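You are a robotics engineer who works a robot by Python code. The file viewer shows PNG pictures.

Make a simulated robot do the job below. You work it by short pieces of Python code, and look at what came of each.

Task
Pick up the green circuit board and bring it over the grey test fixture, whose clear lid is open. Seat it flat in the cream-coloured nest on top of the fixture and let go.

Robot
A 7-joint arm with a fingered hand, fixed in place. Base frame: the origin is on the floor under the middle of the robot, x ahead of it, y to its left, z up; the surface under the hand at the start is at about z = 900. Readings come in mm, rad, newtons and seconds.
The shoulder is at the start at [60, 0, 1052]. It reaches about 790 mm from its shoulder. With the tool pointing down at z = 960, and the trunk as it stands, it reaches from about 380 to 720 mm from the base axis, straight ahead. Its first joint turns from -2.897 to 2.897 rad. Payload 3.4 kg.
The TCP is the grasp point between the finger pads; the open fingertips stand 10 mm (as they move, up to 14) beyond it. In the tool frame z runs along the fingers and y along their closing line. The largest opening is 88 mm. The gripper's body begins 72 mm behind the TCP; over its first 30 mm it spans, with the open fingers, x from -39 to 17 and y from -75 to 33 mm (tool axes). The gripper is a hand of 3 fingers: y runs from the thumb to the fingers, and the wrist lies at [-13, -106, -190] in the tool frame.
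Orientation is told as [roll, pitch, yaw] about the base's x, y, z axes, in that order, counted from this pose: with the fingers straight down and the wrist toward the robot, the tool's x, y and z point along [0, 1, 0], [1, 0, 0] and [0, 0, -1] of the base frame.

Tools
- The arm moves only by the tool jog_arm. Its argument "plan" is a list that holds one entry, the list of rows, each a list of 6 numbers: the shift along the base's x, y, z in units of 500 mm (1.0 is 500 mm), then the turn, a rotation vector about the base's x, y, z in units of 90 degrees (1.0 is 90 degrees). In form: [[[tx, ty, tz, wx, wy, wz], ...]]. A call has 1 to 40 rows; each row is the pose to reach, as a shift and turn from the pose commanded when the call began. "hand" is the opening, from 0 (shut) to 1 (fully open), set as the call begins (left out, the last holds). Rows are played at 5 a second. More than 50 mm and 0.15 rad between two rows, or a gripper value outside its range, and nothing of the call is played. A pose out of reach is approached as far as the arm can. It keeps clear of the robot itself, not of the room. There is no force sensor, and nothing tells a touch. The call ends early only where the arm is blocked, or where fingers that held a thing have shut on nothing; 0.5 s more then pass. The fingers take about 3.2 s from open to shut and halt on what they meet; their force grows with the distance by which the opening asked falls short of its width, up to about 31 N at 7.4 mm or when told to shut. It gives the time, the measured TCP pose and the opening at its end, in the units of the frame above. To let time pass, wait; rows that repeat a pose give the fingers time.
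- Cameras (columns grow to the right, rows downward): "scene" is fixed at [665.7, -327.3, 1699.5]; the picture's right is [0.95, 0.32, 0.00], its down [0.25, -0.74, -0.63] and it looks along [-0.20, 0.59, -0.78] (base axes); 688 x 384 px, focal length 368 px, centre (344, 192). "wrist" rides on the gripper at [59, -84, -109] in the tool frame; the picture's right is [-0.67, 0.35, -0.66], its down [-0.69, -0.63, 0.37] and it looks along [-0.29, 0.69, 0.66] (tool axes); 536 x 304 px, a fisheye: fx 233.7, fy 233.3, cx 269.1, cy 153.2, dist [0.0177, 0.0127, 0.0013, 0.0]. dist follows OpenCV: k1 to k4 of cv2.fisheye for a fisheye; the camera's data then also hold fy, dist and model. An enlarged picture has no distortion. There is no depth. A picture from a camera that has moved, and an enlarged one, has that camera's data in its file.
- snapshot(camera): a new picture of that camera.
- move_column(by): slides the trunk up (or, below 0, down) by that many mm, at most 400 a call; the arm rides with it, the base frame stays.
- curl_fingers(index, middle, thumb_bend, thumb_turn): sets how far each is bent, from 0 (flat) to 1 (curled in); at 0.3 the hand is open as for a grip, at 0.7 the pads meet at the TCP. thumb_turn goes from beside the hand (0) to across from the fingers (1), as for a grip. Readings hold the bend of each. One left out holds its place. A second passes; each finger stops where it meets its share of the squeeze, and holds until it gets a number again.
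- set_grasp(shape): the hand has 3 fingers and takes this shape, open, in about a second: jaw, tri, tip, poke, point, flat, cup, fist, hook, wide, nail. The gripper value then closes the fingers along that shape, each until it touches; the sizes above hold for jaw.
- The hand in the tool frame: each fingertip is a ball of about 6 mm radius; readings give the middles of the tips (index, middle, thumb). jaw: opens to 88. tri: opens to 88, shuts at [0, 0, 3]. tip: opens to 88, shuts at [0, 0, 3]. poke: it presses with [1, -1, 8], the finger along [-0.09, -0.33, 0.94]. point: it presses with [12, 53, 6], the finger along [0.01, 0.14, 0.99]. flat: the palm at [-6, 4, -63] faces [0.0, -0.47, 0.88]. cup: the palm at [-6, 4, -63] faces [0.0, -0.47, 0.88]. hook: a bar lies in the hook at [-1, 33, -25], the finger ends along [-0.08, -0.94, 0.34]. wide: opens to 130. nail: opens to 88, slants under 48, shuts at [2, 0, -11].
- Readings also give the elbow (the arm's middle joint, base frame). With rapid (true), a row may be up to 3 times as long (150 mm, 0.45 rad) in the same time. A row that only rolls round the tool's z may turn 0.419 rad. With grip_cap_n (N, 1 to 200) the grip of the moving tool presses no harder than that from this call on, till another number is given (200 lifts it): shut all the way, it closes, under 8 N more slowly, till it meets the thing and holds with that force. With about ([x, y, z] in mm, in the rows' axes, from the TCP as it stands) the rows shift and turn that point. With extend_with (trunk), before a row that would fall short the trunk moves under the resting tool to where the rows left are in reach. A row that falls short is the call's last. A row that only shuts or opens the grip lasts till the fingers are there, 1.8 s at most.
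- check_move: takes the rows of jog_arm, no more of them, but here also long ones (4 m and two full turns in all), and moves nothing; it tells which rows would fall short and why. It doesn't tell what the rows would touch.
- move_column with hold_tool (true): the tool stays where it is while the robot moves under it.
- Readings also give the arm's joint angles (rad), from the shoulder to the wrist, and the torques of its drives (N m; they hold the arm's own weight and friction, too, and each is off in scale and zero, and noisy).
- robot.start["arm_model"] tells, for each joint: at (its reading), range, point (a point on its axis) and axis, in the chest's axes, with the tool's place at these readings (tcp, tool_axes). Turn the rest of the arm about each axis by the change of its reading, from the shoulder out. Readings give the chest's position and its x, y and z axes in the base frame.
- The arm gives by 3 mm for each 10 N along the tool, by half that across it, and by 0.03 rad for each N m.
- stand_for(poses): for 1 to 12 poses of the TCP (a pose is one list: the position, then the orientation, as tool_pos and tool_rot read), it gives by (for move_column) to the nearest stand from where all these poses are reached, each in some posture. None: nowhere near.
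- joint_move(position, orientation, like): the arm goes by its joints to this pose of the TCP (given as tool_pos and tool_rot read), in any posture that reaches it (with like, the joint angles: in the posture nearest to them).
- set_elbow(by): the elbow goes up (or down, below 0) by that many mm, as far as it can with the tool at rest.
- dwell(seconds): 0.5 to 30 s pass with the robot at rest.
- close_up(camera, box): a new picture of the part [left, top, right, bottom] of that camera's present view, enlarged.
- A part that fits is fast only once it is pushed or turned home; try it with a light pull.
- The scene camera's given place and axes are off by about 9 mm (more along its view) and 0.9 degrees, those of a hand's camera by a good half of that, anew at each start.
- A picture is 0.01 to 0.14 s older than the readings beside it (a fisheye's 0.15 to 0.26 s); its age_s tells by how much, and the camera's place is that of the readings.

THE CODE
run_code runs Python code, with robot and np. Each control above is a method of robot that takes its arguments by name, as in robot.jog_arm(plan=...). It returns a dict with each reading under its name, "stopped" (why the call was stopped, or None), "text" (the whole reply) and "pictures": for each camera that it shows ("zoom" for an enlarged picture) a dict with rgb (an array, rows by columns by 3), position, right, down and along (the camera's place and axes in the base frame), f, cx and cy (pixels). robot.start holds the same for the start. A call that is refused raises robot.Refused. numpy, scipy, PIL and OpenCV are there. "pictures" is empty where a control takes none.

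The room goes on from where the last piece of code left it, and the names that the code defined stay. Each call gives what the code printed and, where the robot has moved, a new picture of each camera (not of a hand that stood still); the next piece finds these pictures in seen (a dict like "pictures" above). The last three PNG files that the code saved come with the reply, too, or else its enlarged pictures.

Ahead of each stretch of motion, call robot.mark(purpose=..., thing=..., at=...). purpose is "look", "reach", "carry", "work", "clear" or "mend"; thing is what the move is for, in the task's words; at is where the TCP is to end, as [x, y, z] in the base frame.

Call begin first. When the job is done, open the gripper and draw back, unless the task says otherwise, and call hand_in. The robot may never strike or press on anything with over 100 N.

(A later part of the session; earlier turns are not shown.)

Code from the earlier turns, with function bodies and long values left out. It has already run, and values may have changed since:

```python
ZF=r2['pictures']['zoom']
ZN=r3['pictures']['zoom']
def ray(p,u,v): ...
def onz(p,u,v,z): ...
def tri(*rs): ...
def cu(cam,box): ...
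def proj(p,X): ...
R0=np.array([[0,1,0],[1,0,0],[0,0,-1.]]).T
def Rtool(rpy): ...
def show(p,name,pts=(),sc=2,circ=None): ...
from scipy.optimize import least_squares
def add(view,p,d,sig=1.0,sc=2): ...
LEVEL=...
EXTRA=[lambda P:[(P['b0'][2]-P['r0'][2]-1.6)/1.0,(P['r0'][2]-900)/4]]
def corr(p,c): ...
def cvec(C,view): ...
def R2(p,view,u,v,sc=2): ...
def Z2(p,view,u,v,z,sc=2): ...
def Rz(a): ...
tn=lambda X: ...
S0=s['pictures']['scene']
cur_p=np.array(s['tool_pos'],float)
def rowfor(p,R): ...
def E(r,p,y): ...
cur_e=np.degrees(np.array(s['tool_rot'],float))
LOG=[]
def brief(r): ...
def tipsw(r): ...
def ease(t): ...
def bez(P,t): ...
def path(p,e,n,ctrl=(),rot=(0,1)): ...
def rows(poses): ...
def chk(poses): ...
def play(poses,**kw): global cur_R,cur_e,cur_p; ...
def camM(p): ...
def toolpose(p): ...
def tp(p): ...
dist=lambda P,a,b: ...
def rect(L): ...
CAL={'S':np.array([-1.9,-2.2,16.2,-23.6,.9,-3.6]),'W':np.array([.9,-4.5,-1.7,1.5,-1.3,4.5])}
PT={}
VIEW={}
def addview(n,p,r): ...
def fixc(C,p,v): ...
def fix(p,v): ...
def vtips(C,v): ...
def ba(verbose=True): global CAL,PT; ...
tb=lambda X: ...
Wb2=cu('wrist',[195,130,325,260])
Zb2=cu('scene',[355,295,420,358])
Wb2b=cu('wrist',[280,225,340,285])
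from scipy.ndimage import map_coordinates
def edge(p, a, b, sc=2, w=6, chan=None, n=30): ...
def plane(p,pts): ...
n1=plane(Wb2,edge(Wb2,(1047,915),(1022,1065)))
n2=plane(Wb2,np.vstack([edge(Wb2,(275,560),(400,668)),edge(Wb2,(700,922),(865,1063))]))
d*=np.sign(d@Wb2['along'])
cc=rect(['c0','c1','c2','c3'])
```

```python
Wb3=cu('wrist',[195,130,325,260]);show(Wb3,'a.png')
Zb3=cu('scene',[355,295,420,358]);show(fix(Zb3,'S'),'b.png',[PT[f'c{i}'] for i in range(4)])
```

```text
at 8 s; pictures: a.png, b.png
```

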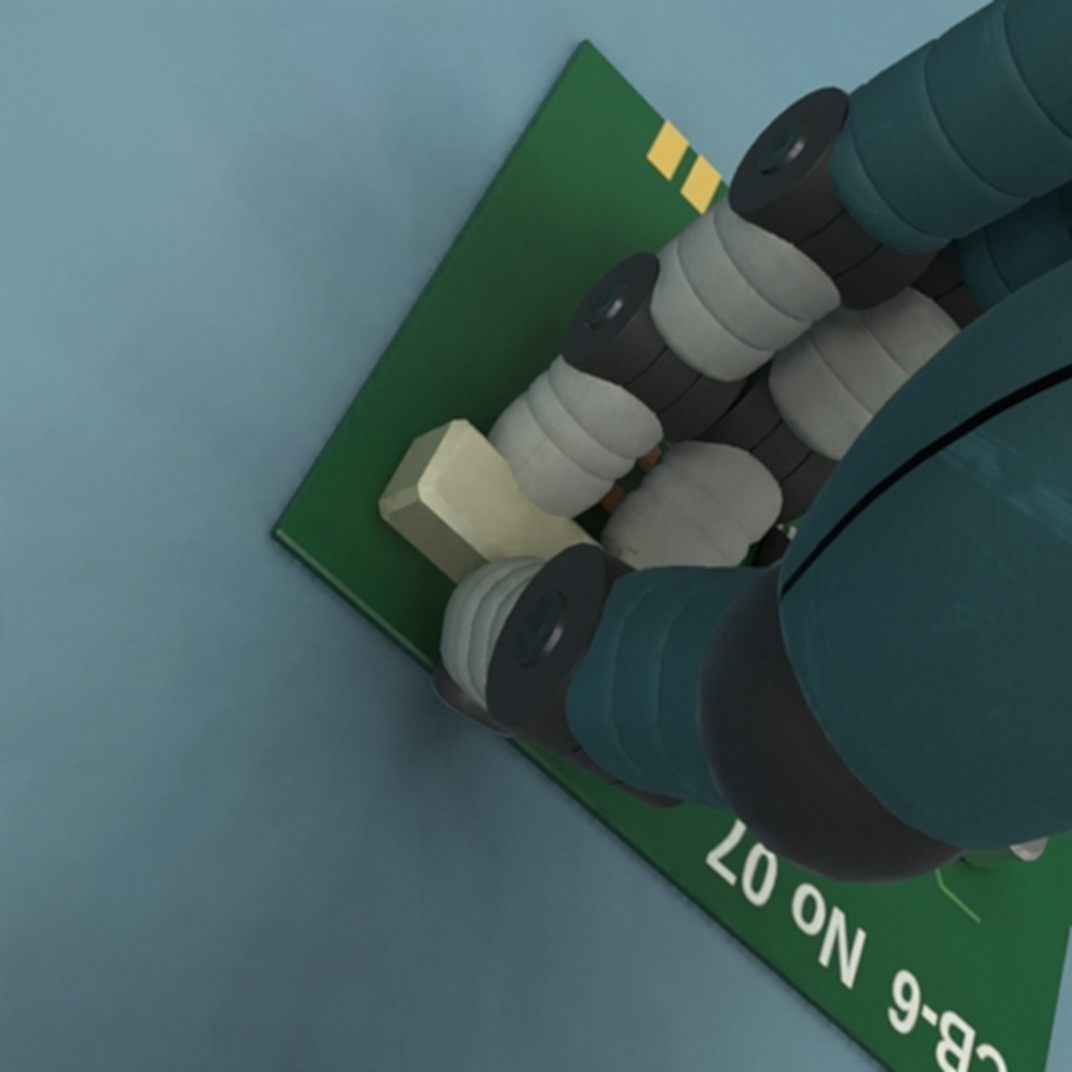

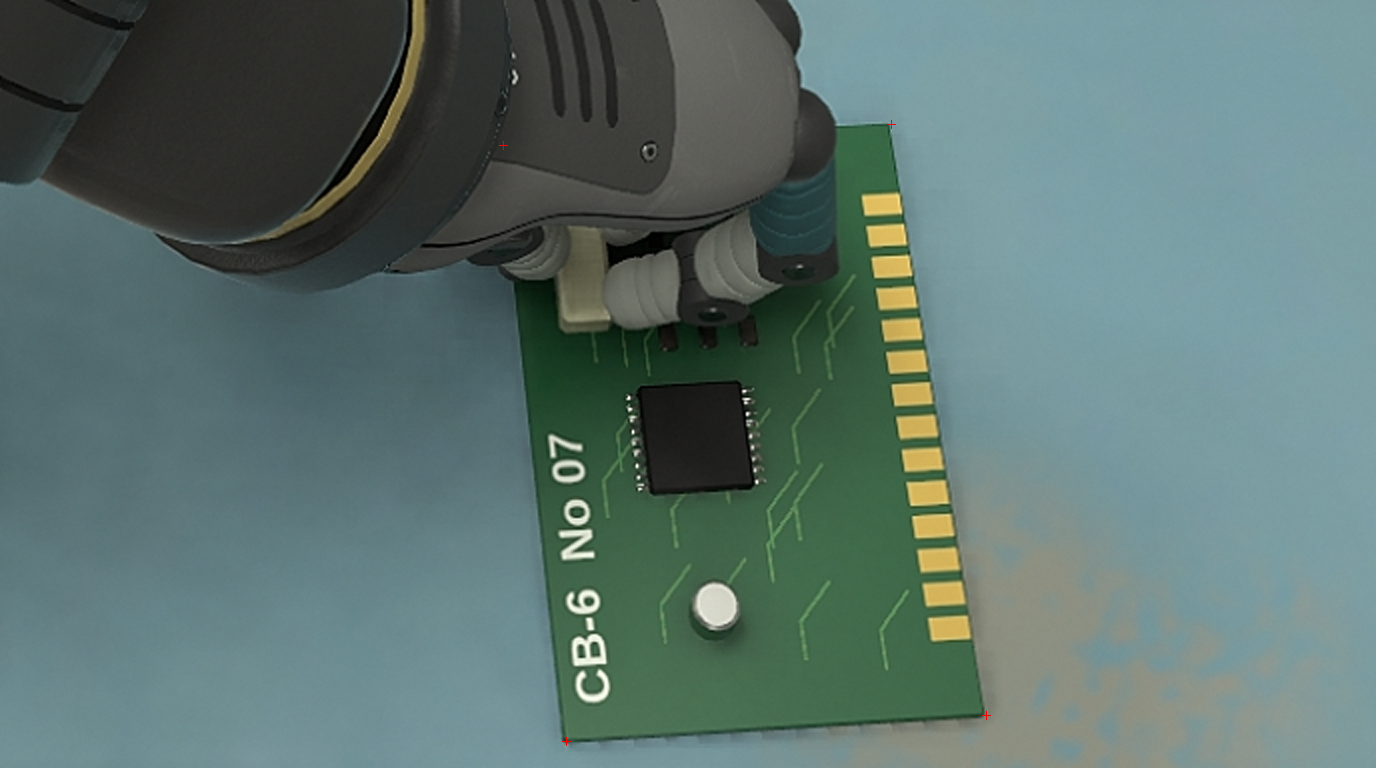

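```python
robot.mark(purpose='carry',thing='green circuit board',at=[540,110,912])
r=play(path(cur_p+[0,0,14],[0,0,22],4))
Wb4=cu('wrist',[195,130,335,280]);show(Wb4,'a.png')
Zb4=cu('scene',[355,295,420,358]);show(fix(Zb4,'S'),'b.png',[PT[f'c{i}'] for i in range(4)])
```

```text
{'stopped': None, 'time': 9.4, 'tool_pos': [646.1, -39.7, 923.1], 'tool_rot': [-0.002, 0.005, 0.387], 'gripper_width': 4.0, 'bend': [0.69, 0.69, 0.67, 1.0], 'fingertips': [[5.2, 7.5, 2.6], [-9.4, 8.4, 2.7], [0.0, -8.8, 1.9]], 'joint angles': [0.33, 0.789, 0.236, 1.23, 0.305, 0.614, -0.799], 'joint torques': [-0.27, -9.39, 1.21, -4.27, 0.21, -0.21, 0.16], 'chest position': [-0.1, 0.5, 1050.9]}
cmd [646.147 -38.441 924.2  ] [ 0.  0. 22.]
at 9 s; pictures: scene, wrist, a.png, b.png
```

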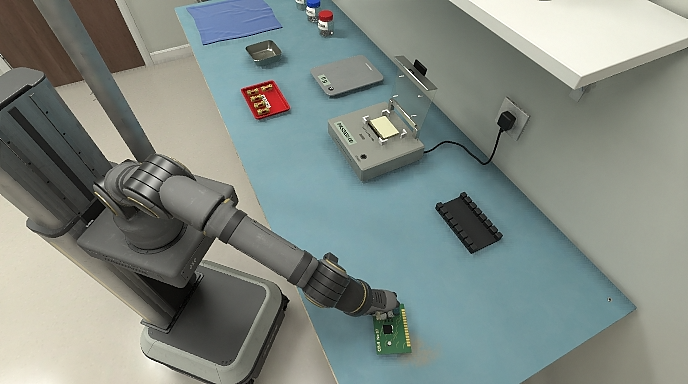

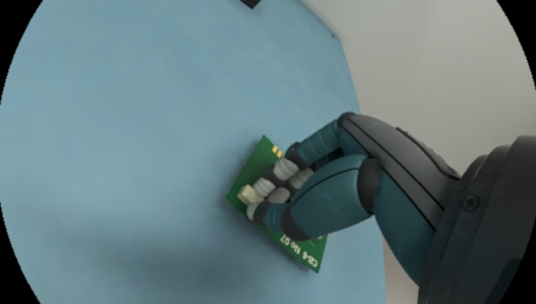

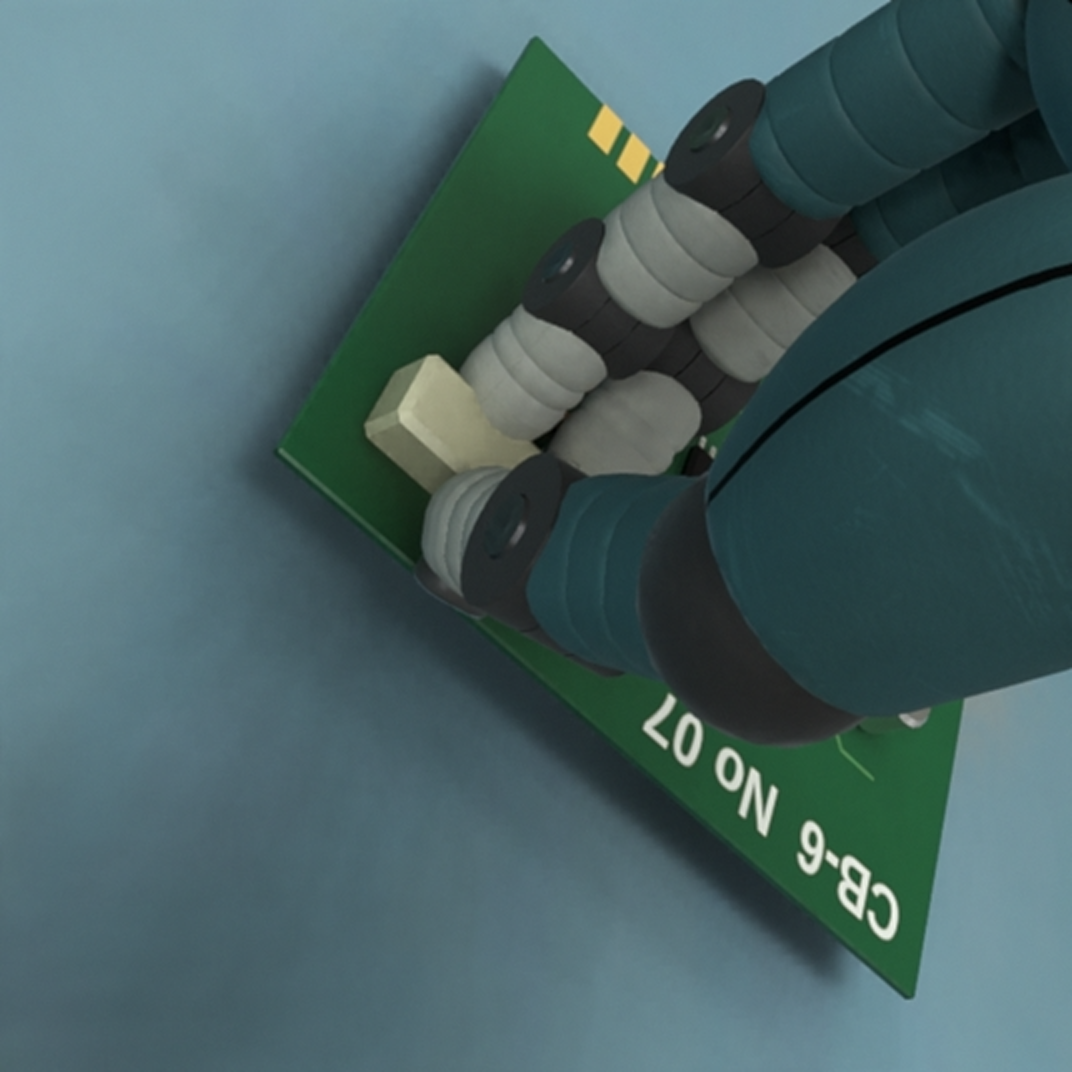

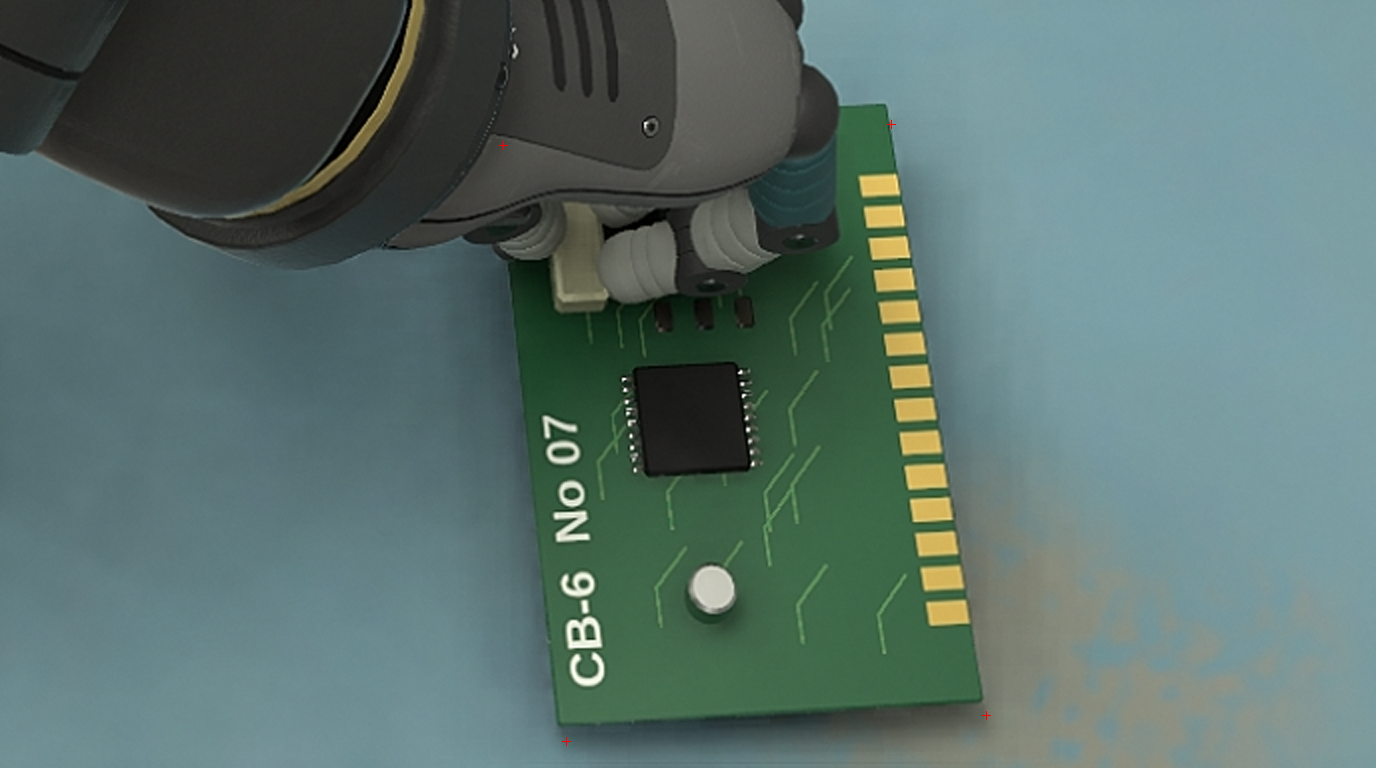

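```python
BM={'c0':[-35,50,0],'c1':[35,50,0],'c2':[35,-50,0],'c3':[-35,-50,0]}
print(Rz(-17.9)@(PT['g0']-np.mean([PT[f'b{i}'] for i in range(4)],0)),Rz(-17.9)@(PT['g13']-np.mean([PT[f'b{i}'] for i in range(4)],0)),tb(PT['cap1']))
def inhand(obs,yaw0=0):
    # board pose in a frame at the TCP whose axes are those of the base when tool_rot = 0
    def f(x):
        out=[]
        for p,d in obs:
            t,Rt=toolpose(p);q=corr(p,CAL['W']);H=Rt@R0.T
            for n,uv in d.items():
                X=t+H@(x[:3]+E(*x[3:]).apply(BM[n]));out+=list(proj(q,X)-((np.array(uv)+.5)/2-.5))
        return np.array(out+[x[3]/20,x[4]/20])
    x0=np.r_[Rz(yaw0)@[23.5,-30,-12],0,0,yaw0]
    so=least_squares(f,x0);x=so.x
    print('centre',x[:3].round(2),'rpy',x[3:].round(2),'conn',(x[:3]+E(*x[3:]).apply([-23.5,30,0])).round(2),'res',np.abs(so.fun).max().round(2))
    return x
inhand([(Wb2,{'c0':(260,539),'c1':(567,47)}),(Wb2b,{'c3':(610,802)})])
inhand([(Wb4,{'c0':(279,449),'c1':(537,35),'c3':(914,998)})])
for (x,y,psi) in [(560,100,-75),(550,130,-72),(530,150,-70)]:
    tg=np.array([x,y,912.])
    print((x,y,psi),robot.stand_for(poses=[[x,y,912,0,0,np.radians(psi)],[x,y,912,0,-.1,np.radians(psi+180)]])['text'])
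nc=rect(['n0','n1','n2','n3']);pl=nc+Rz(225.3)@[-23.5,26,12];print(pl)
for pit in (0,-2,-3,-4,-5,-6,-8):
    for dz in (0,20):
        t=robot.check_move(plan=[[rowfor(pl+[-60,-60,40],E(0,pit,45)),rowfor(pl+[0,0,dz],E(0,pit,45))]])['text'];print(pit,dz,t[:110].replace('\n',' '))
```

```text
[31.579 35.664  0.044] [ 31.894 -36.293   0.038] [ -7.898 -32.182   7.036]
centre [ 23.14 -29.04 -12.67] rpy [0.11 0.32 0.37] conn [ -0.56   0.81 -12.48] res 0.02
centre [ 22.47 -29.11 -10.17] rpy [-0.05  0.99 -0.03] conn [-1.01  0.91 -9.79] res 0.05
(560, 100, -75) by: 0.0
(550, 130, -72) by: 0.0
(530, 150, -70) by: 0.0
49.2 45.7
79.3 -44.7
49.1 -134.7
79.0 135.4
[555.34  466.307 980.338]
0 0 would fall short: row 2 (row 2: the arm is stretched; short by 16.0 mm and 0.0 rad; no clear posture reaches t
0 20 would fall short: row 2 (row 2: the arm is stretched; short by 19.0 mm and 0.0 rad; no clear posture reaches t
-2 0 would fall short: row 2 (row 2: the arm is stretched; short by 7.0 mm and 0.0 rad; the last pose is in reach w
-2 20 would fall short: row 2 (row 2: the arm is stretched; short by 11.0 mm and 0.0 rad; the last pose is in reach 
-3 0 every row is in reach fingertips at the last pose, as now bent (base frame): [[558.0, 474.0, 977.0], [569.0, 4
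-3 20 would fall short: row 2 (row 2: the arm is stretched; short by 7.0 mm and 0.0 rad; the last pose is in reach w
-4 0 every row is in reach fingertips at the last pose, as now bent (base frame): [[558.0, 474.0, 977.0], [569.0, 4
-4 20 every row is in reach fingertips at the last pose, as now bent (base frame): [[558.0, 474.0, 997.0], [569.0, 4
-5 0 every row is in reach fingertips at the last pose, as now bent (base frame): [[558.0, 474.0, 977.0], [569.0, 4
-5 20 every row is in reach fingertips at the last pose, as now bent (base frame): [[558.0, 474.0, 997.0], [569.0, 4
-6 0 every row is in reach fingertips at the last pose, as now bent (base frame): [[558.0, 474.0, 977.0], [569.0, 4
-6 20 every row is in reach fingertips at the last pose, as now bent (base frame): [[558.0, 474.0, 997.0], [569.0, 4
-8 0 every row is in reach fingertips at the last pose, as now bent (base frame): [[558.0, 474.0, 977.0], [569.0, 4
-8 20 every row is in reach fingertips at the last pose, as now bent (base frame): [[558.0, 474.0, 997.0], [569.0, 4
at 9 s; pictures: scene, wrist
```

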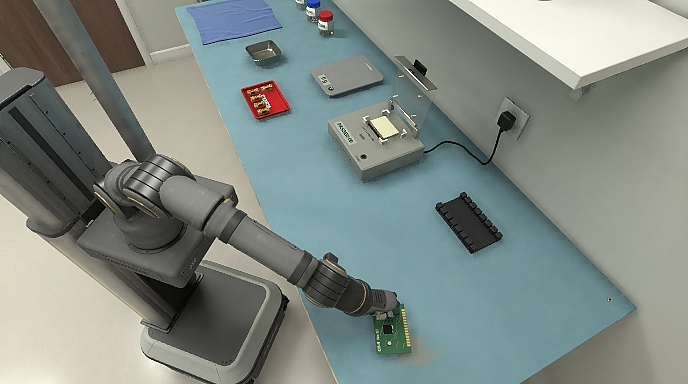

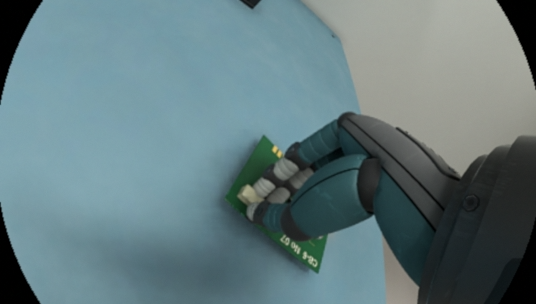

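```python
sd=np.array([550,130,911.])
P=path(sd,[0,0,-72],20,ctrl=[cur_p+[-20,35,14],sd+[0,0,24],sd+[0,0,22]],rot=(0,.9))
t=robot.check_move(plan=[rows(P+[(sd+[0,0,25],np.array([0,0,a])) for a in range(-72,109,20)])])['text'];print(t)
if t.startswith('every'):
    robot.mark(purpose='carry',thing='green circuit board',at=[550,130,911])
    r=play(P)
    Wb5=cu('wrist',[195,130,335,280]);show(Wb5,'a.png')
    uv=proj(fix(S0,'S'),sd+[-20,-30,0]);Zb5=cu('scene',[uv[0]-35,uv[1]-33,uv[0]+35,uv[1]+33]);show(Zb5,'b.png')
```

```text
every row is in reach
fingertips at the last pose, as now bent (base frame): [[544.0, 135.0, 932.0], [557.0, 140.0, 932.0], [554.0, 121.0, 933.0]]
{'stopped': None, 'time': 13.6, 'tool_pos': [551.1, 131.3, 911.6], 'tool_rot': [-0.001, -0.001, -1.252], 'gripper_width': 3.6, 'bend': [0.69, 0.69, 0.67, 1.0], 'fingertips': [[5.2, 7.5, 2.6], [-9.4, 8.4, 2.7], [0.0, -8.8, 1.9]], 'joint angles': [-1.0, 0.991, -0.916, 1.26, 0.087, 1.171, 1.583], 'joint torques': [0.3, -7.01, -3.24, -2.67, -0.02, -0.01, 0.13], 'chest position': [0.3, 1.2, 1052.1]}
cmd [550. 130. 911.] [  0.   0. -72.]
at 14 s; pictures: scene, wrist, a.png, b.png
```

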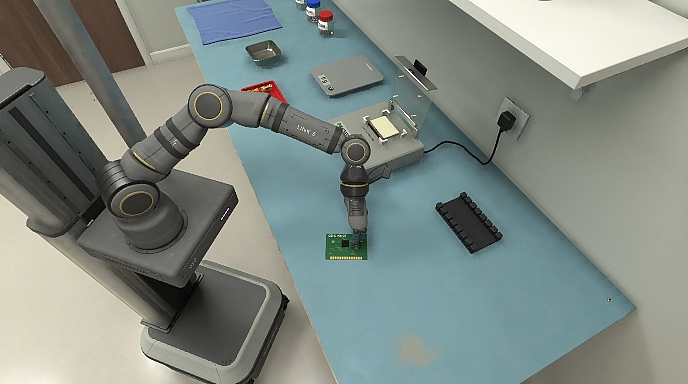

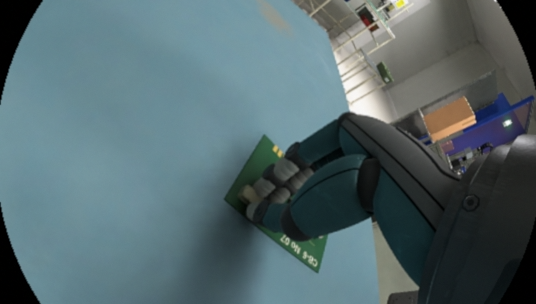

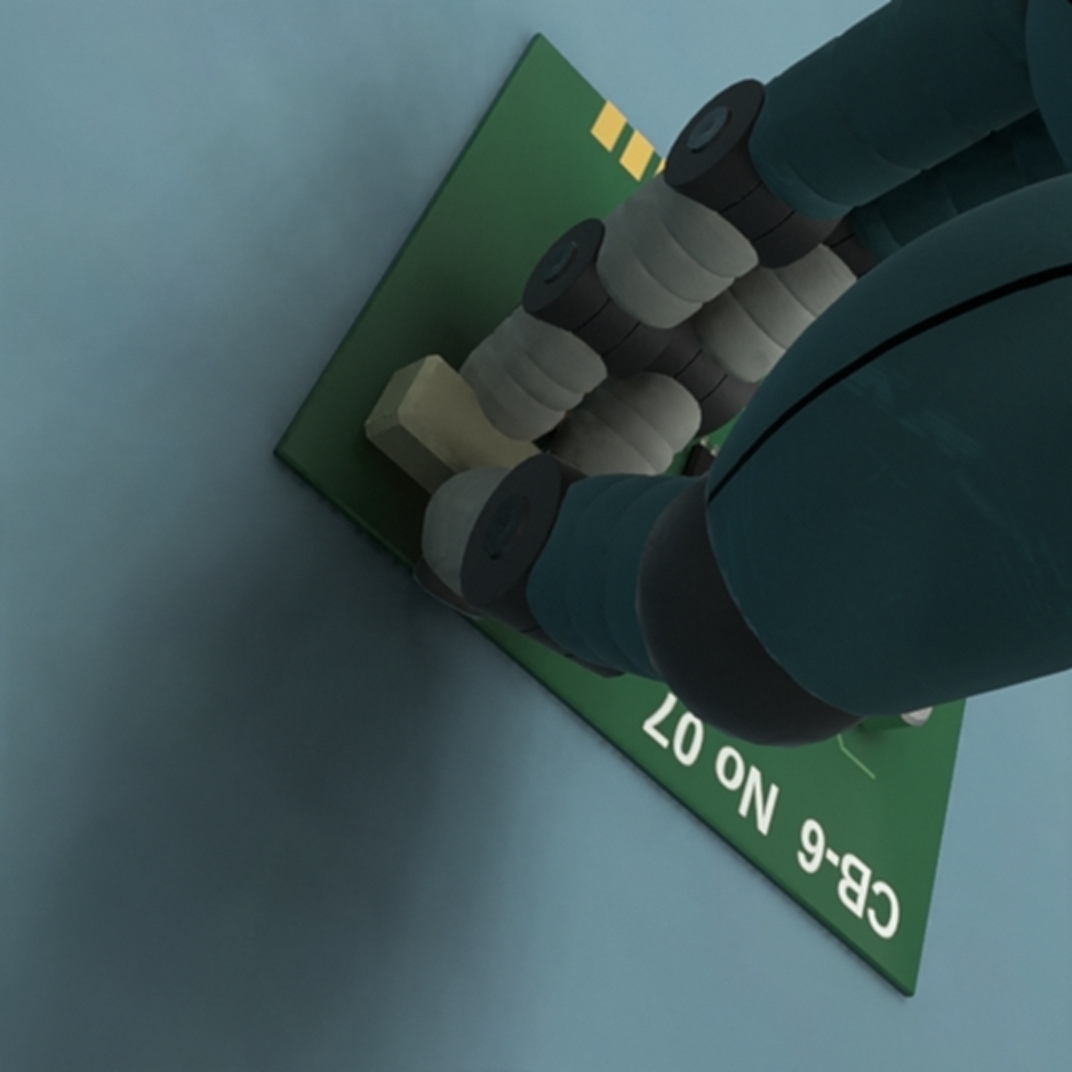

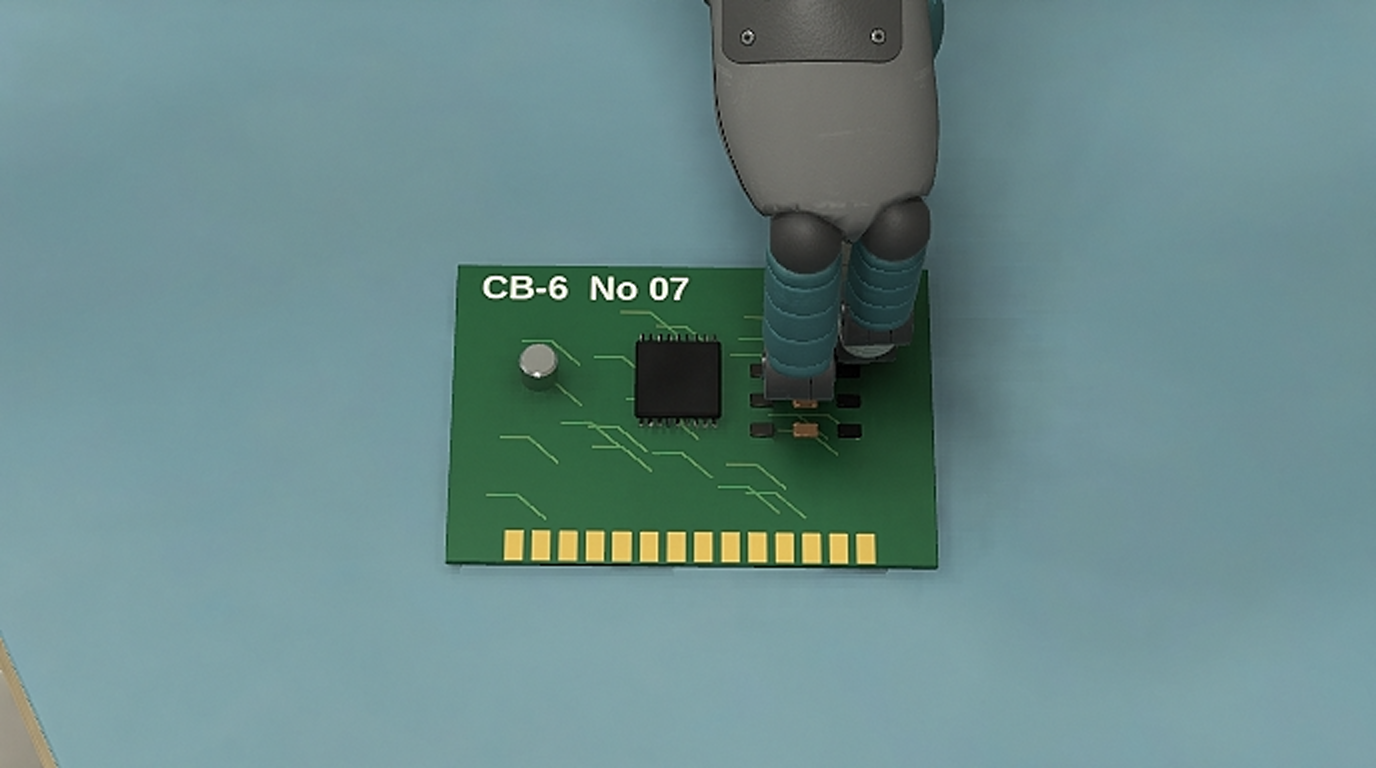

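```python
x5=inhand([(Wb5,{'c0':(276,452),'c1':(540,32),'c3':(914,996)})])
D=np.array([Z2(Zb5,'S',*uv,cc[2]) for uv in [(927,270),(938,566),(446,562),(458,265)]])
dc=D.mean(0);dv=(D[0]+D[1]-D[2]-D[3]);da=np.degrees(np.arctan2(dv[1],dv[0]))-90
print(D,dc,da,np.linalg.norm(dv)/2,dc+Rz(da)@[-23.5,30,0])
g2=dc+Rz(da)@[-23.5,27,0]
h=np.array([g2[0],g2[1],932.])
p0=cur_p.copy();e0=cur_e.copy();e1=np.array([0,-7,da+180])
P=[(p0+[0,0,z],e0) for z in (0.6,1.5,4,10)]
n=30
v=np.minimum(1,np.minimum(np.arange(1,n+1)/5,np.arange(n,0,-1)/5));tt=np.cumsum(v)/v.sum()
for i,t in enumerate(tt):
    p=p0+(h-p0)*t;p[2]=min(p0[2]+17+4*i,h[2]);P.append((p,e0+(e1-e0)*t))
t=robot.check_move(plan=[rows(P)])['text'];print(t)
if t.startswith('every'):
    robot.mark(purpose='reach',thing='green circuit board',at=[float(g2[0]),float(g2[1]),911])
    r=play(P,hand=0.22)
    Wb6=cu('wrist',[110,120,320,304]);show(Wb6,'a.png')
    Zb6=cu('scene',[uv[0]-35,uv[1]-33,uv[0]+35,uv[1]+33]);show(Zb6,'b.png')
```

```text
centre [ 22.58 -29.1   -9.86] rpy [-0.33 -0.18  0.17] conn [ -1.01   0.83 -10.1 ] res 0.02
[[565.863 148.81  900.351]
 [588.001  82.494 900.351]
 [492.778  50.893 900.351]
 [470.566 117.502 900.351]] [529.302  99.925 900.351] -71.7270495960189 100.31929558979145 [550.421 131.646 900.351]
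would fall short: row 34 (row 34: joint 6 at its end (1 is at the shoulder); short by 1.0 mm and 2.461 rad; another posture of the arm reaches the last pose; with extend_with the robot looks for a place from which the rows are in reach)
fingertips at the last pose, as now bent (base frame): [[542.0, 136.0, 929.0], [555.0, 141.0, 929.0], [552.0, 122.0, 928.0]]
at 14 s; pictures: scene, wrist
```

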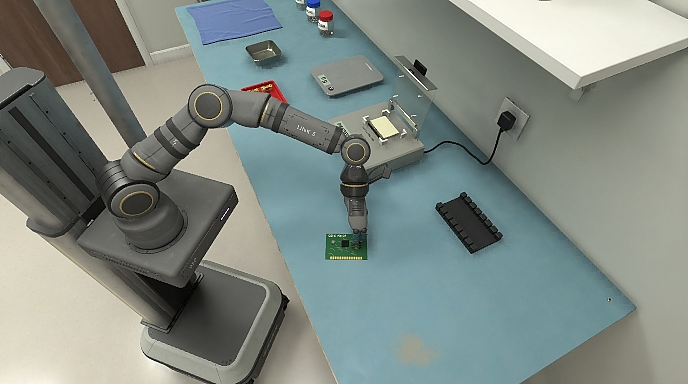

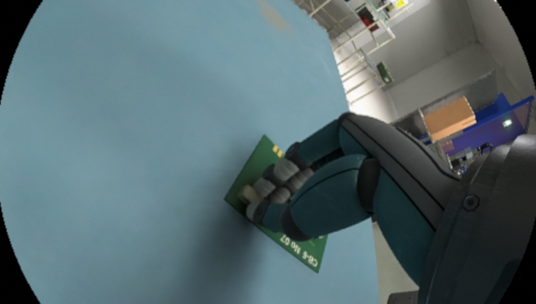

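```python
e1=np.array([0,-7,106.5])
P=[(p0+[0,0,z],e0) for z in (0.6,1.5,4,10)]
for i,t in enumerate(tt):
    p=p0+(h-p0)*t;p[2]=min(p0[2]+17+4*i,h[2]);P.append((p,e0+(e1-e0)*t))
print(np.array(rows(P))[-3:])
t=robot.check_move(plan=[rows(P)])['text'];print(t)
if t.startswith('every'):
    robot.mark(purpose='reach',thing='green circuit board',at=[float(g2[0]),float(g2[1]),911])
    r=play(P,hand=0.22)
    Wb6=cu('wrist',[100,110,300,304]);show(Wb6,'a.png')
    Zb6=cu('scene',[uv[0]-35,uv[1]-33,uv[0]+35,uv[1]+33]);show(Zb6,'b.png')
```

```text
[[-0.005  0.001  0.042  0.03  -0.112  1.934]
 [-0.005  0.001  0.042  0.034 -0.114  1.965]
 [-0.005  0.001  0.042  0.036 -0.116  1.98 ]]
every row is in reach
fingertips at the last pose, as now bent (base frame): [[542.0, 136.0, 929.0], [555.0, 141.0, 929.0], [551.0, 122.0, 928.0]]
{'stopped': None, 'time': 21.6, 'tool_pos': [549.9, 130.7, 930.8], 'tool_rot': [0.0, -0.121, 1.857], 'gripper_width': 19.2, 'bend': [0.61, 0.61, 0.62, 1.0], 'fingertips': [[4.5, 16.0, 3.2], [-10.2, 16.0, 3.0], [0.0, -15.9, 3.1]], 'joint angles': [0.386, 1.138, 0.932, 0.939, -0.058, 1.4, -1.67], 'joint torques': [-0.56, -8.78, 3.68, -2.98, 0.39, 0.12, 0.11], 'chest position': [0.4, 1.2, 1051.0]}
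cmd [547.572 130.705 932.   ] [  0.   -7.  106.5]
at 22 s; pictures: scene, wrist, a.png, b.png
```

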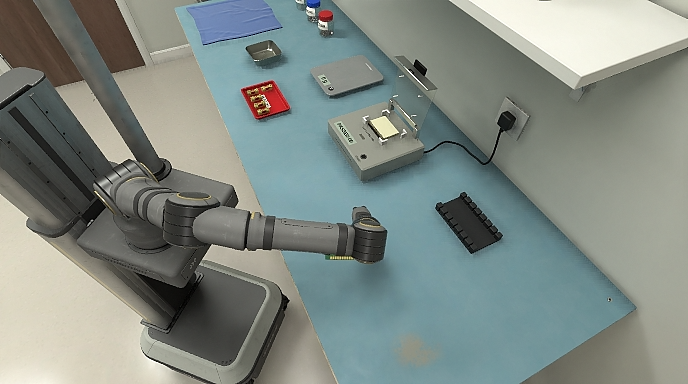

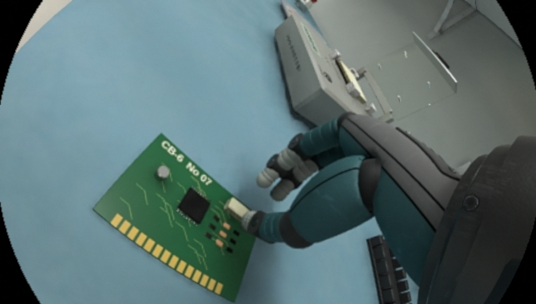

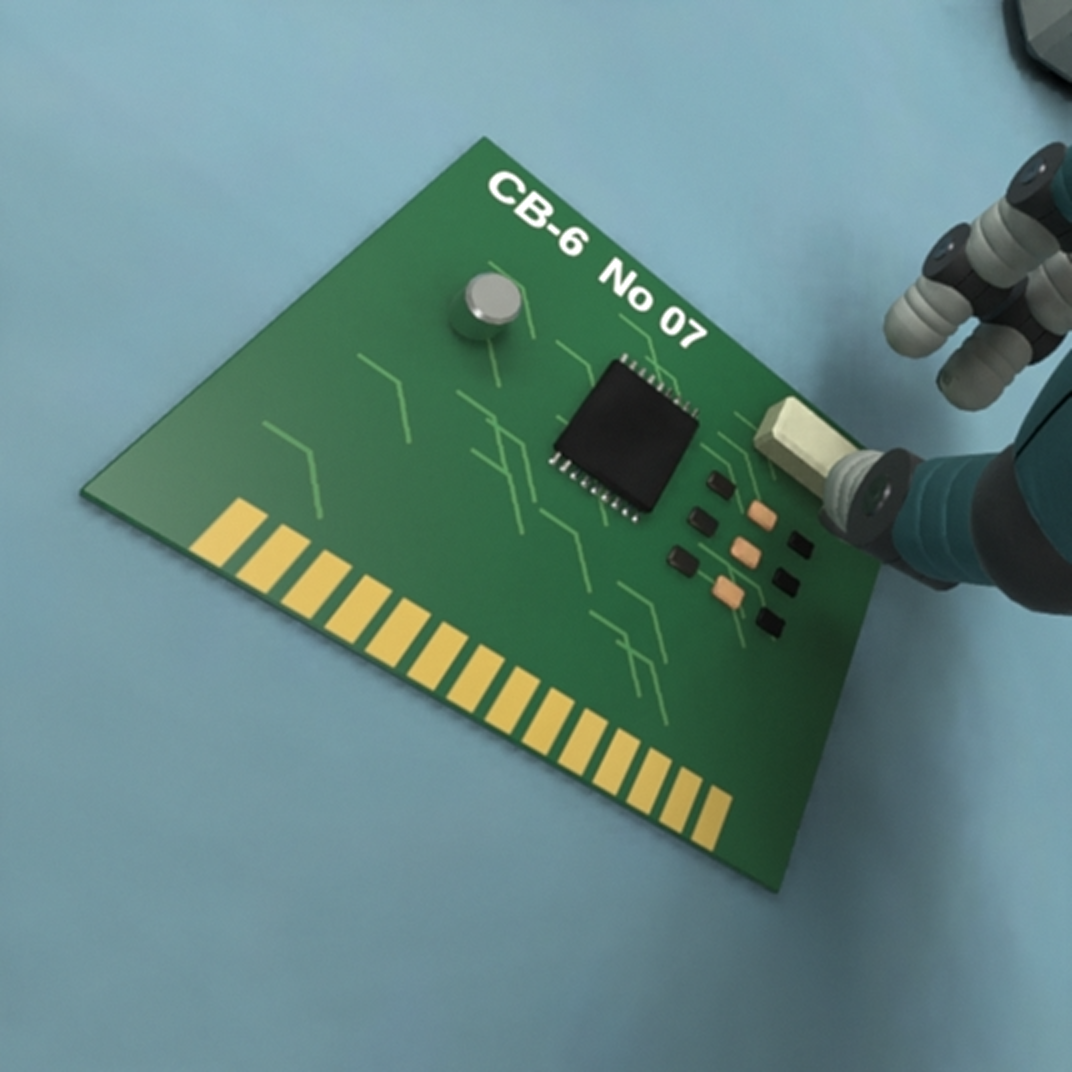

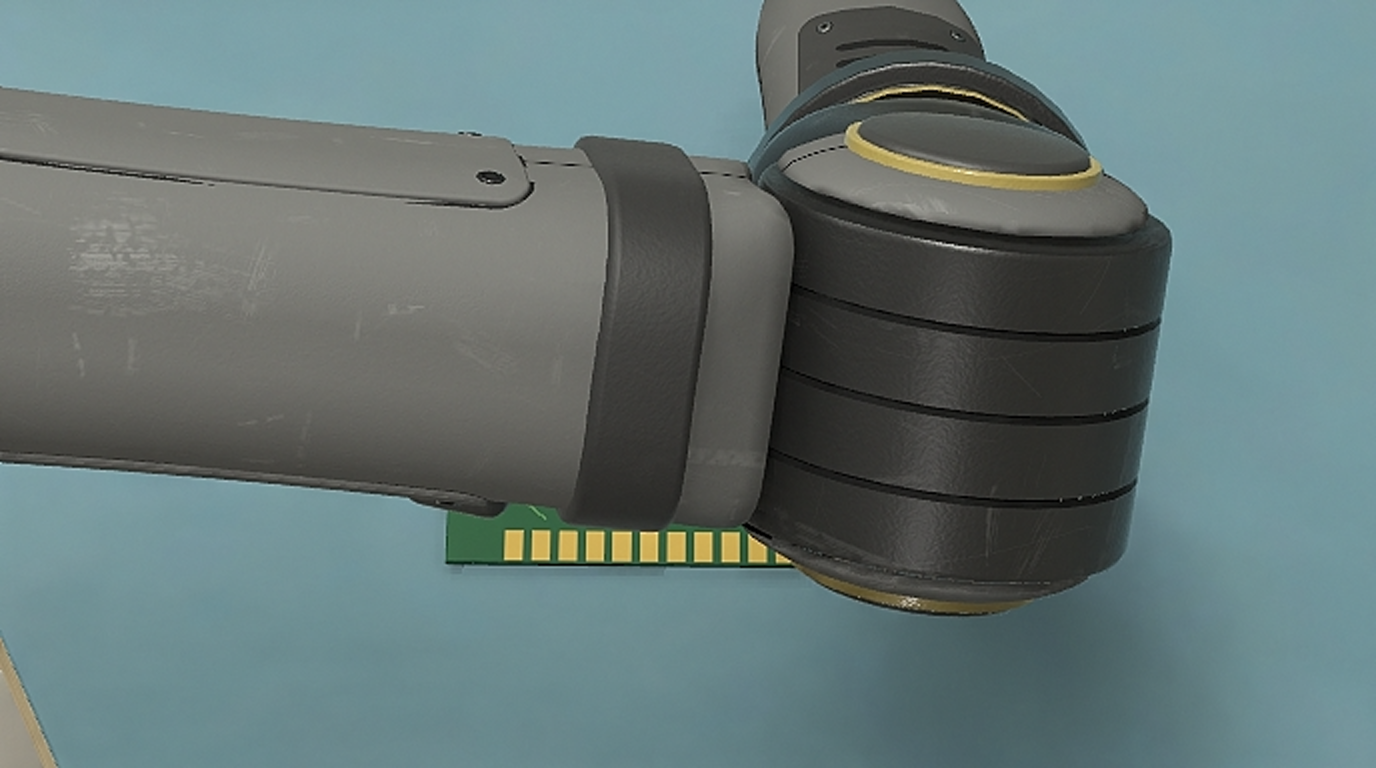

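```python
addview('W6',Wb6,r)
x6=inhand([(Wb6,{'c3':(485,135),'c2':(80,490),'c1':(780,892)})],180)
print(E(*cur_e).apply(x6[:3]+E(*x6[3:]).apply([-23.5,27,0])))
Wf6=cu('wrist',[318,42,388,125]);show(Wf6,'a.png')
Wg6=cu('wrist',[270,10,470,135]);show(Wg6,'b.png')
show(ZF,'c.png')
```

```text
W6 cam-derived [549.083 131.101 930.243] read [549.9, 130.7, 930.8] cmd [547.572 130.705 932.   ]
centre [-29.34  27.43 -24.57] rpy [ -0.14  -7.14 182.58] conn [ -4.7   -1.49 -27.56] res 0.36
[ -1.038  -1.813 -27.937]
at 22 s; pictures: a.png, b.png, c.png
```

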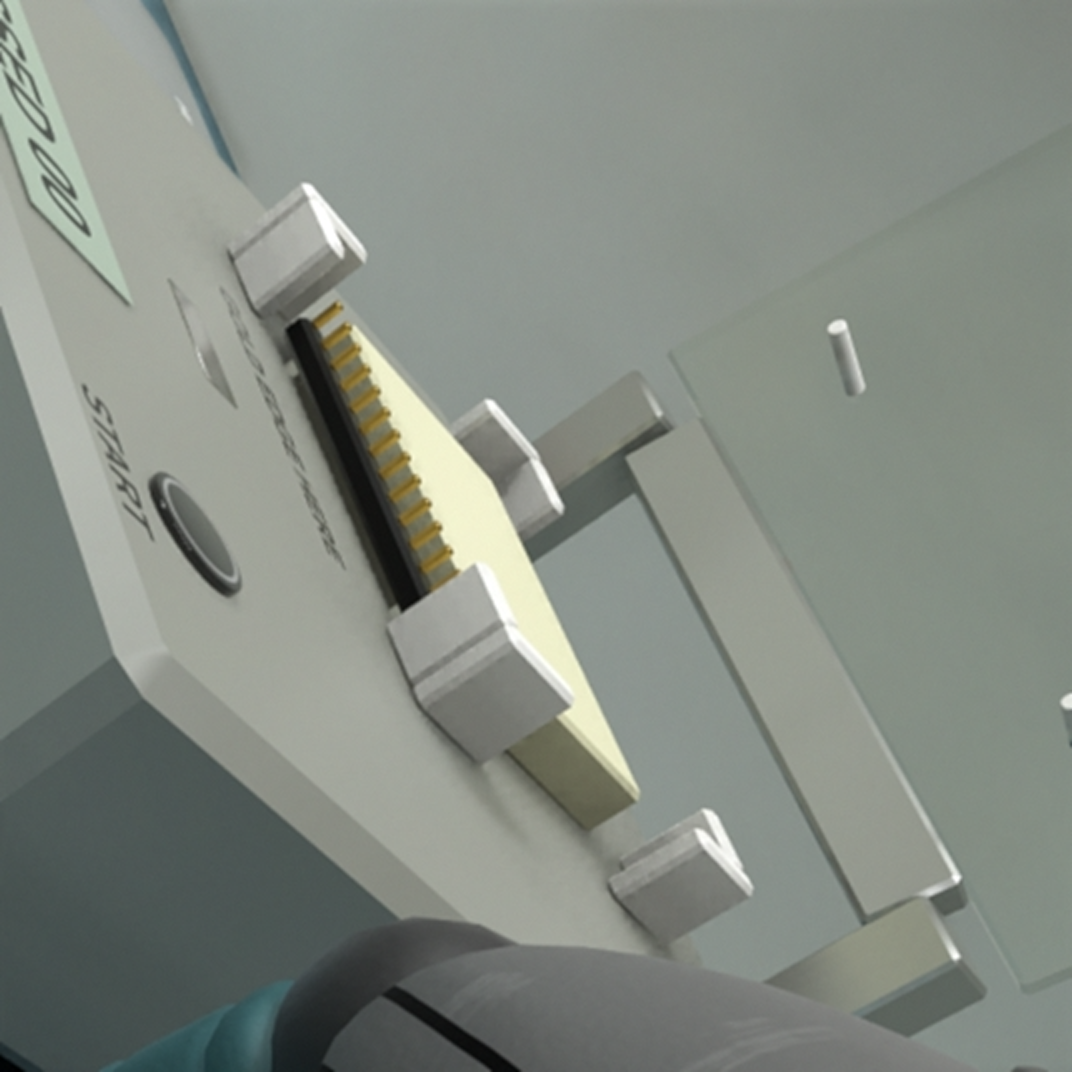

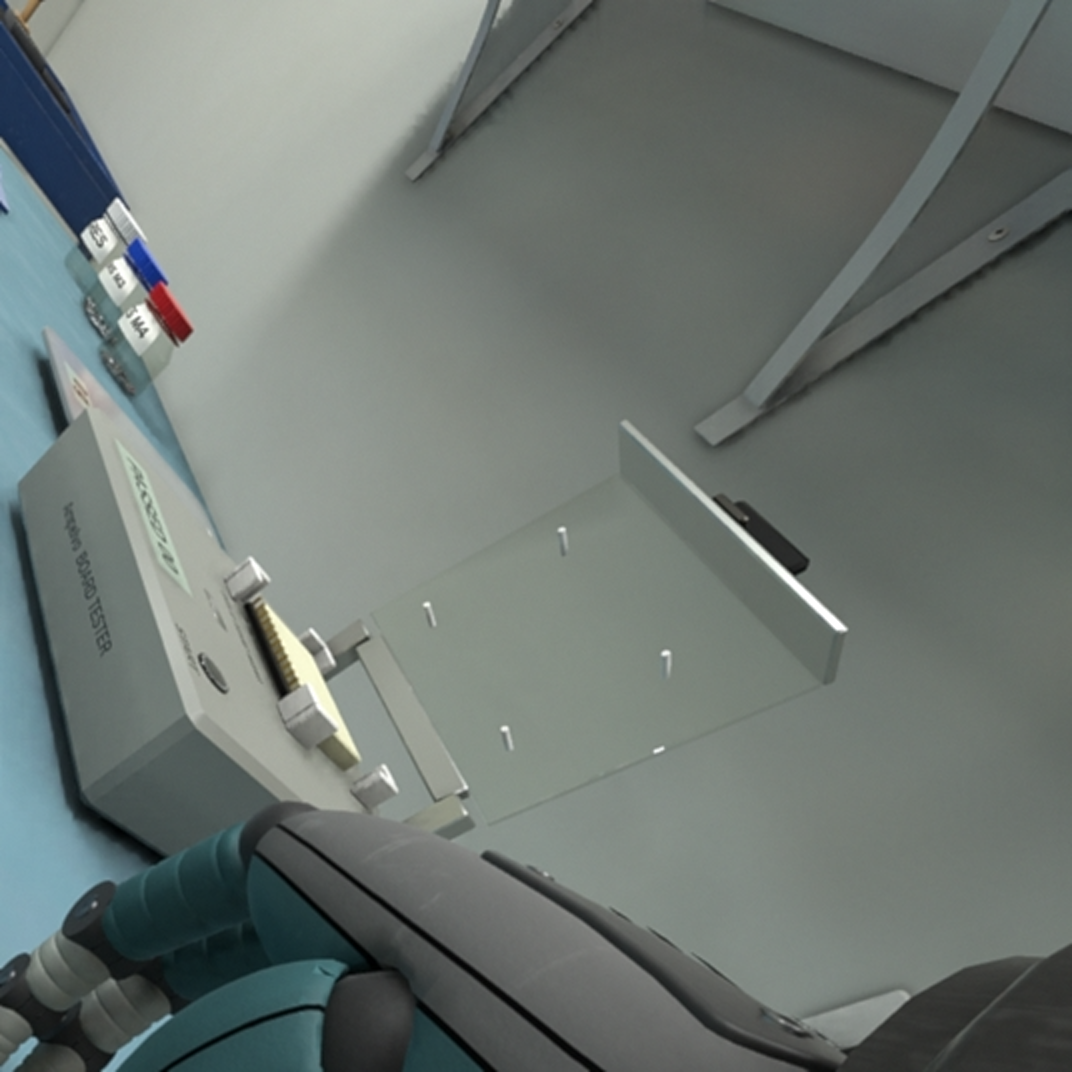

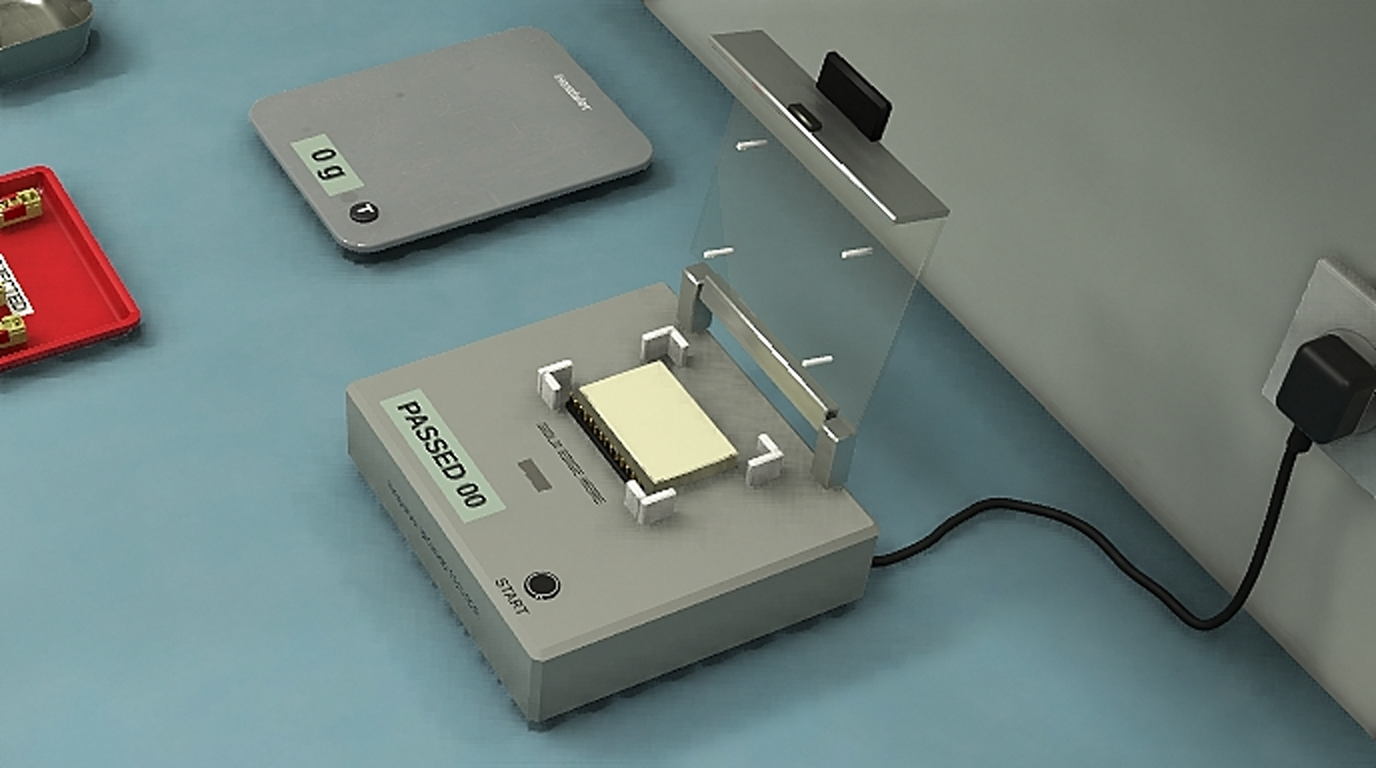

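```python
r5=LOG[-2];addview('W5',Wb5,r5)
add('S',Zb5,{'d0':(927,270),'d1':(938,566),'d2':(446,562),'d3':(458,265)},.7)
add('W5',Wb5,{'d0':(276,452),'d1':(540,32),'d3':(914,996)},1)
add('W6',Wb6,{'d3':(485,135),'d2':(80,490),'d1':(780,892)},.8)
add('W6',Wf6,{'start':(198,531),'f0':(166,650),'n1':(490,477),'n2':(640,791),'n0':(353,322),'disp0':(31,207),'disp1':(133,305),'lat0':(169,279),'lat2':(237,408),'pinL':(837,326)},1.5)
add('S',ZN,{'disp0':(64,696),'disp1':(178,655),'lat0':(209,526),'lat2':(307,598)},1)
add('S',ZF,{'pinL':(707,255),'pinUL':(739,147),'pinUR':(844,255),'lid0':(709,36),'lid1':(895,220)},1)
add('W6',Wg6,{'pin':(505,729),'pinUL':(561,530),'pinUR':(666,653),'lid0':(625,420),'lid1':(848,630)},1)
LEVEL[0]=(['b0','b1','b2','b3','g0','g13','c0','c1','c2','c3','d0','d1','d2','d3'],.1)
LEVEL[1]=(['f0','f1','lat0','lat2'],.2)
LEVEL+= [(['lid0','lid1'],.3),(['pin','pinL'],.2),(['pinUL','pinUR'],.2)]
EXTRA.append(lambda P:[(dist(P,f'{k}{i}',f'{k}{j}')-L)/.2 for k in 'cd' for i,j,L in [(0,1,70),(1,2,100),(2,3,70),(3,0,100),(0,2,122.07)]])
ba(False)
nc=rect(['n0','n1','n2','n3']);dc=rect(['d0','d1','d2','d3']);print(nc,dc)
na=45.2
for n in('f0','f1','pin','pinL','pinUL','pinUR','lid0','lid1','lat0','lat2','start'): print(n,tn(PT[n]))
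x6=inhand([(Wb6,{'c3':(485,135),'c2':(80,490),'c1':(780,892)})],180)
print(E(*cur_e).apply(x6[:3]+E(*x6[3:]).apply([-23.5,27,0])))
x5=inhand([(Wb5,{'c0':(276,452),'c1':(540,32),'c3':(914,996)})])
print(dc+Rz(da)@[-23.5,27,0]-(VIEW['W6'][0]+CAL['W6'][:3]))
```

```text
W5 cam-derived [551.315 130.707 911.807] read [551.1, 131.3, 911.6] cmd [547.572 130.705 932.   ]
cost 54.24594918661491 339 174
S [ -1.5  -0.8  14.3 -21.8   0.9  -7.7] [1.9 1.8 1.  2.1 2.4 2.3]
W [ 0.6 -3.4 -1.9  4.1 -0.8  5. ] [0.3 0.4 0.4 2.1 1.6 2. ]
W0 [ 0.5  0.4  0.5  0.7 -0.1  2. ] [0.5 0.6 0.6 1.3 1.2 1.3]
W1 [ 0.2 -0.8 -0.1 -0.3 -0.7  0.5] [0.4 0.5 0.4 1.3 1.3 1.2]
W2 [-0.3 -1.   1.7 -0.1 -0.3  0.4] [0.5 0.5 0.5 1.4 1.5 1.3]
W5 [-0.6 -0.2 -0.3  0.3  0.1  0.2] [0.5 0.5 0.5 1.5 1.4 1.4]
W6 [  0.3   0.4  -0.6  -0.2   0.8 -11.1] [0.5 0.5 0.5 1.3 1.5 1.5]
  res W1 tt1 [0.4 3.3]
  res S tm1 [2.7 0.1]
  res S tt1 [-2.5 -0.3]
48.8 46.1
78.9 -44.9
48.5 -134.6
78.4 135.3
70.0 -71.6
100.0 -161.7
70.0 108.4
100.0 18.3
[520.935 465.475 969.843] [530.054  99.49  901.11 ]
f0 [-125.315 -105.62    -9.947]
f1 [  65.765 -105.994   -9.919]
pin [ 51.142 -46.58   54.822]
pinL [51.138 47.46  54.805]
pinUL [ 61.919  47.11  116.834]
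pinUR [ 61.772 -46.841 116.863]
lid0 [ 58.925  80.116 159.974]
lid1 [ 58.563 -80.041 160.039]
lat0 [-74.903  13.007  -9.931]
lat2 [-67.672 -11.512  -9.907]
start [-104.201  -68.984   -9.102]
centre [-28.84  27.29 -25.  ] rpy [ -0.17  -7.1  182.47] conn [ -4.26  -1.68 -27.99] res 0.35
[ -0.997  -1.282 -28.309]
centre [ 22.95 -29.35 -10.28] rpy [-0.3  -0.21  0.06] conn [ -0.58   0.62 -10.53] res 0.02
[ -1.09   -1.24  -28.486]
at 22 s; pictures: none, as the robot has not moved
```

```python
tg=cur_p+[-1.0,-1.3,-16.8]
robot.mark(purpose='reach',thing='green circuit board',at=[float(tg[0]),float(tg[1]),911])
r=play(path(tg,[0,-7,108.9],4,ctrl=[tg+[0,0,8]],rot=(0,.7)))
r=play([(cur_p+[0,0,z],cur_e) for z in(-1.5,-2.6,-2.6)],hand=0,grip_cap_n=14)
Wb7=cu('wrist',[95,85,305,295]);show(Wb7,'a.png')
```

```text
{'stopped': None, 'time': 22.9, 'tool_pos': [548.5, 129.4, 913.8], 'tool_rot': [0.001, -0.12, 1.901], 'gripper_width': 19.2, 'bend': [0.61, 0.61, 0.62, 1.0], 'fingertips': [[4.5, 16.0, 3.2], [-10.2, 16.0, 3.0], [0.0, -15.9, 3.1]], 'joint angles': [0.367, 1.178, 0.92, 0.913, -0.073, 1.419, -1.714], 'joint torques': [0.23, -9.34, 3.73, -2.65, 0.41, 0.02, 0.17], 'chest position': [0.3, 1.2, 1051.1]}
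cmd [546.572 129.405 915.2  ] [  0.   -7.  108.9]
{'stopped': None, 'time': 24.0, 'tool_pos': [548.4, 128.8, 912.6], 'tool_rot': [-0.001, -0.12, 1.901], 'gripper_width': 3.7, 'bend': [0.68, 0.67, 0.69, 1.0], 'fingertips': [[4.5, 9.0, 3.2], [-8.7, 9.6, 3.3], [-0.2, -7.5, 4.2]], 'joint angles': [0.37, 1.178, 0.92, 0.916, -0.073, 1.415, -1.717], 'joint torques': [-0.94, -7.33, 3.03, -2.05, 0.18, -0.01, 0.08], 'chest position': [0.0, 1.0, 1051.0]}
cmd [546.572 129.405 912.6  ] [  0.   -7.  108.9]
at 24 s; pictures: scene, wrist, a.png
```

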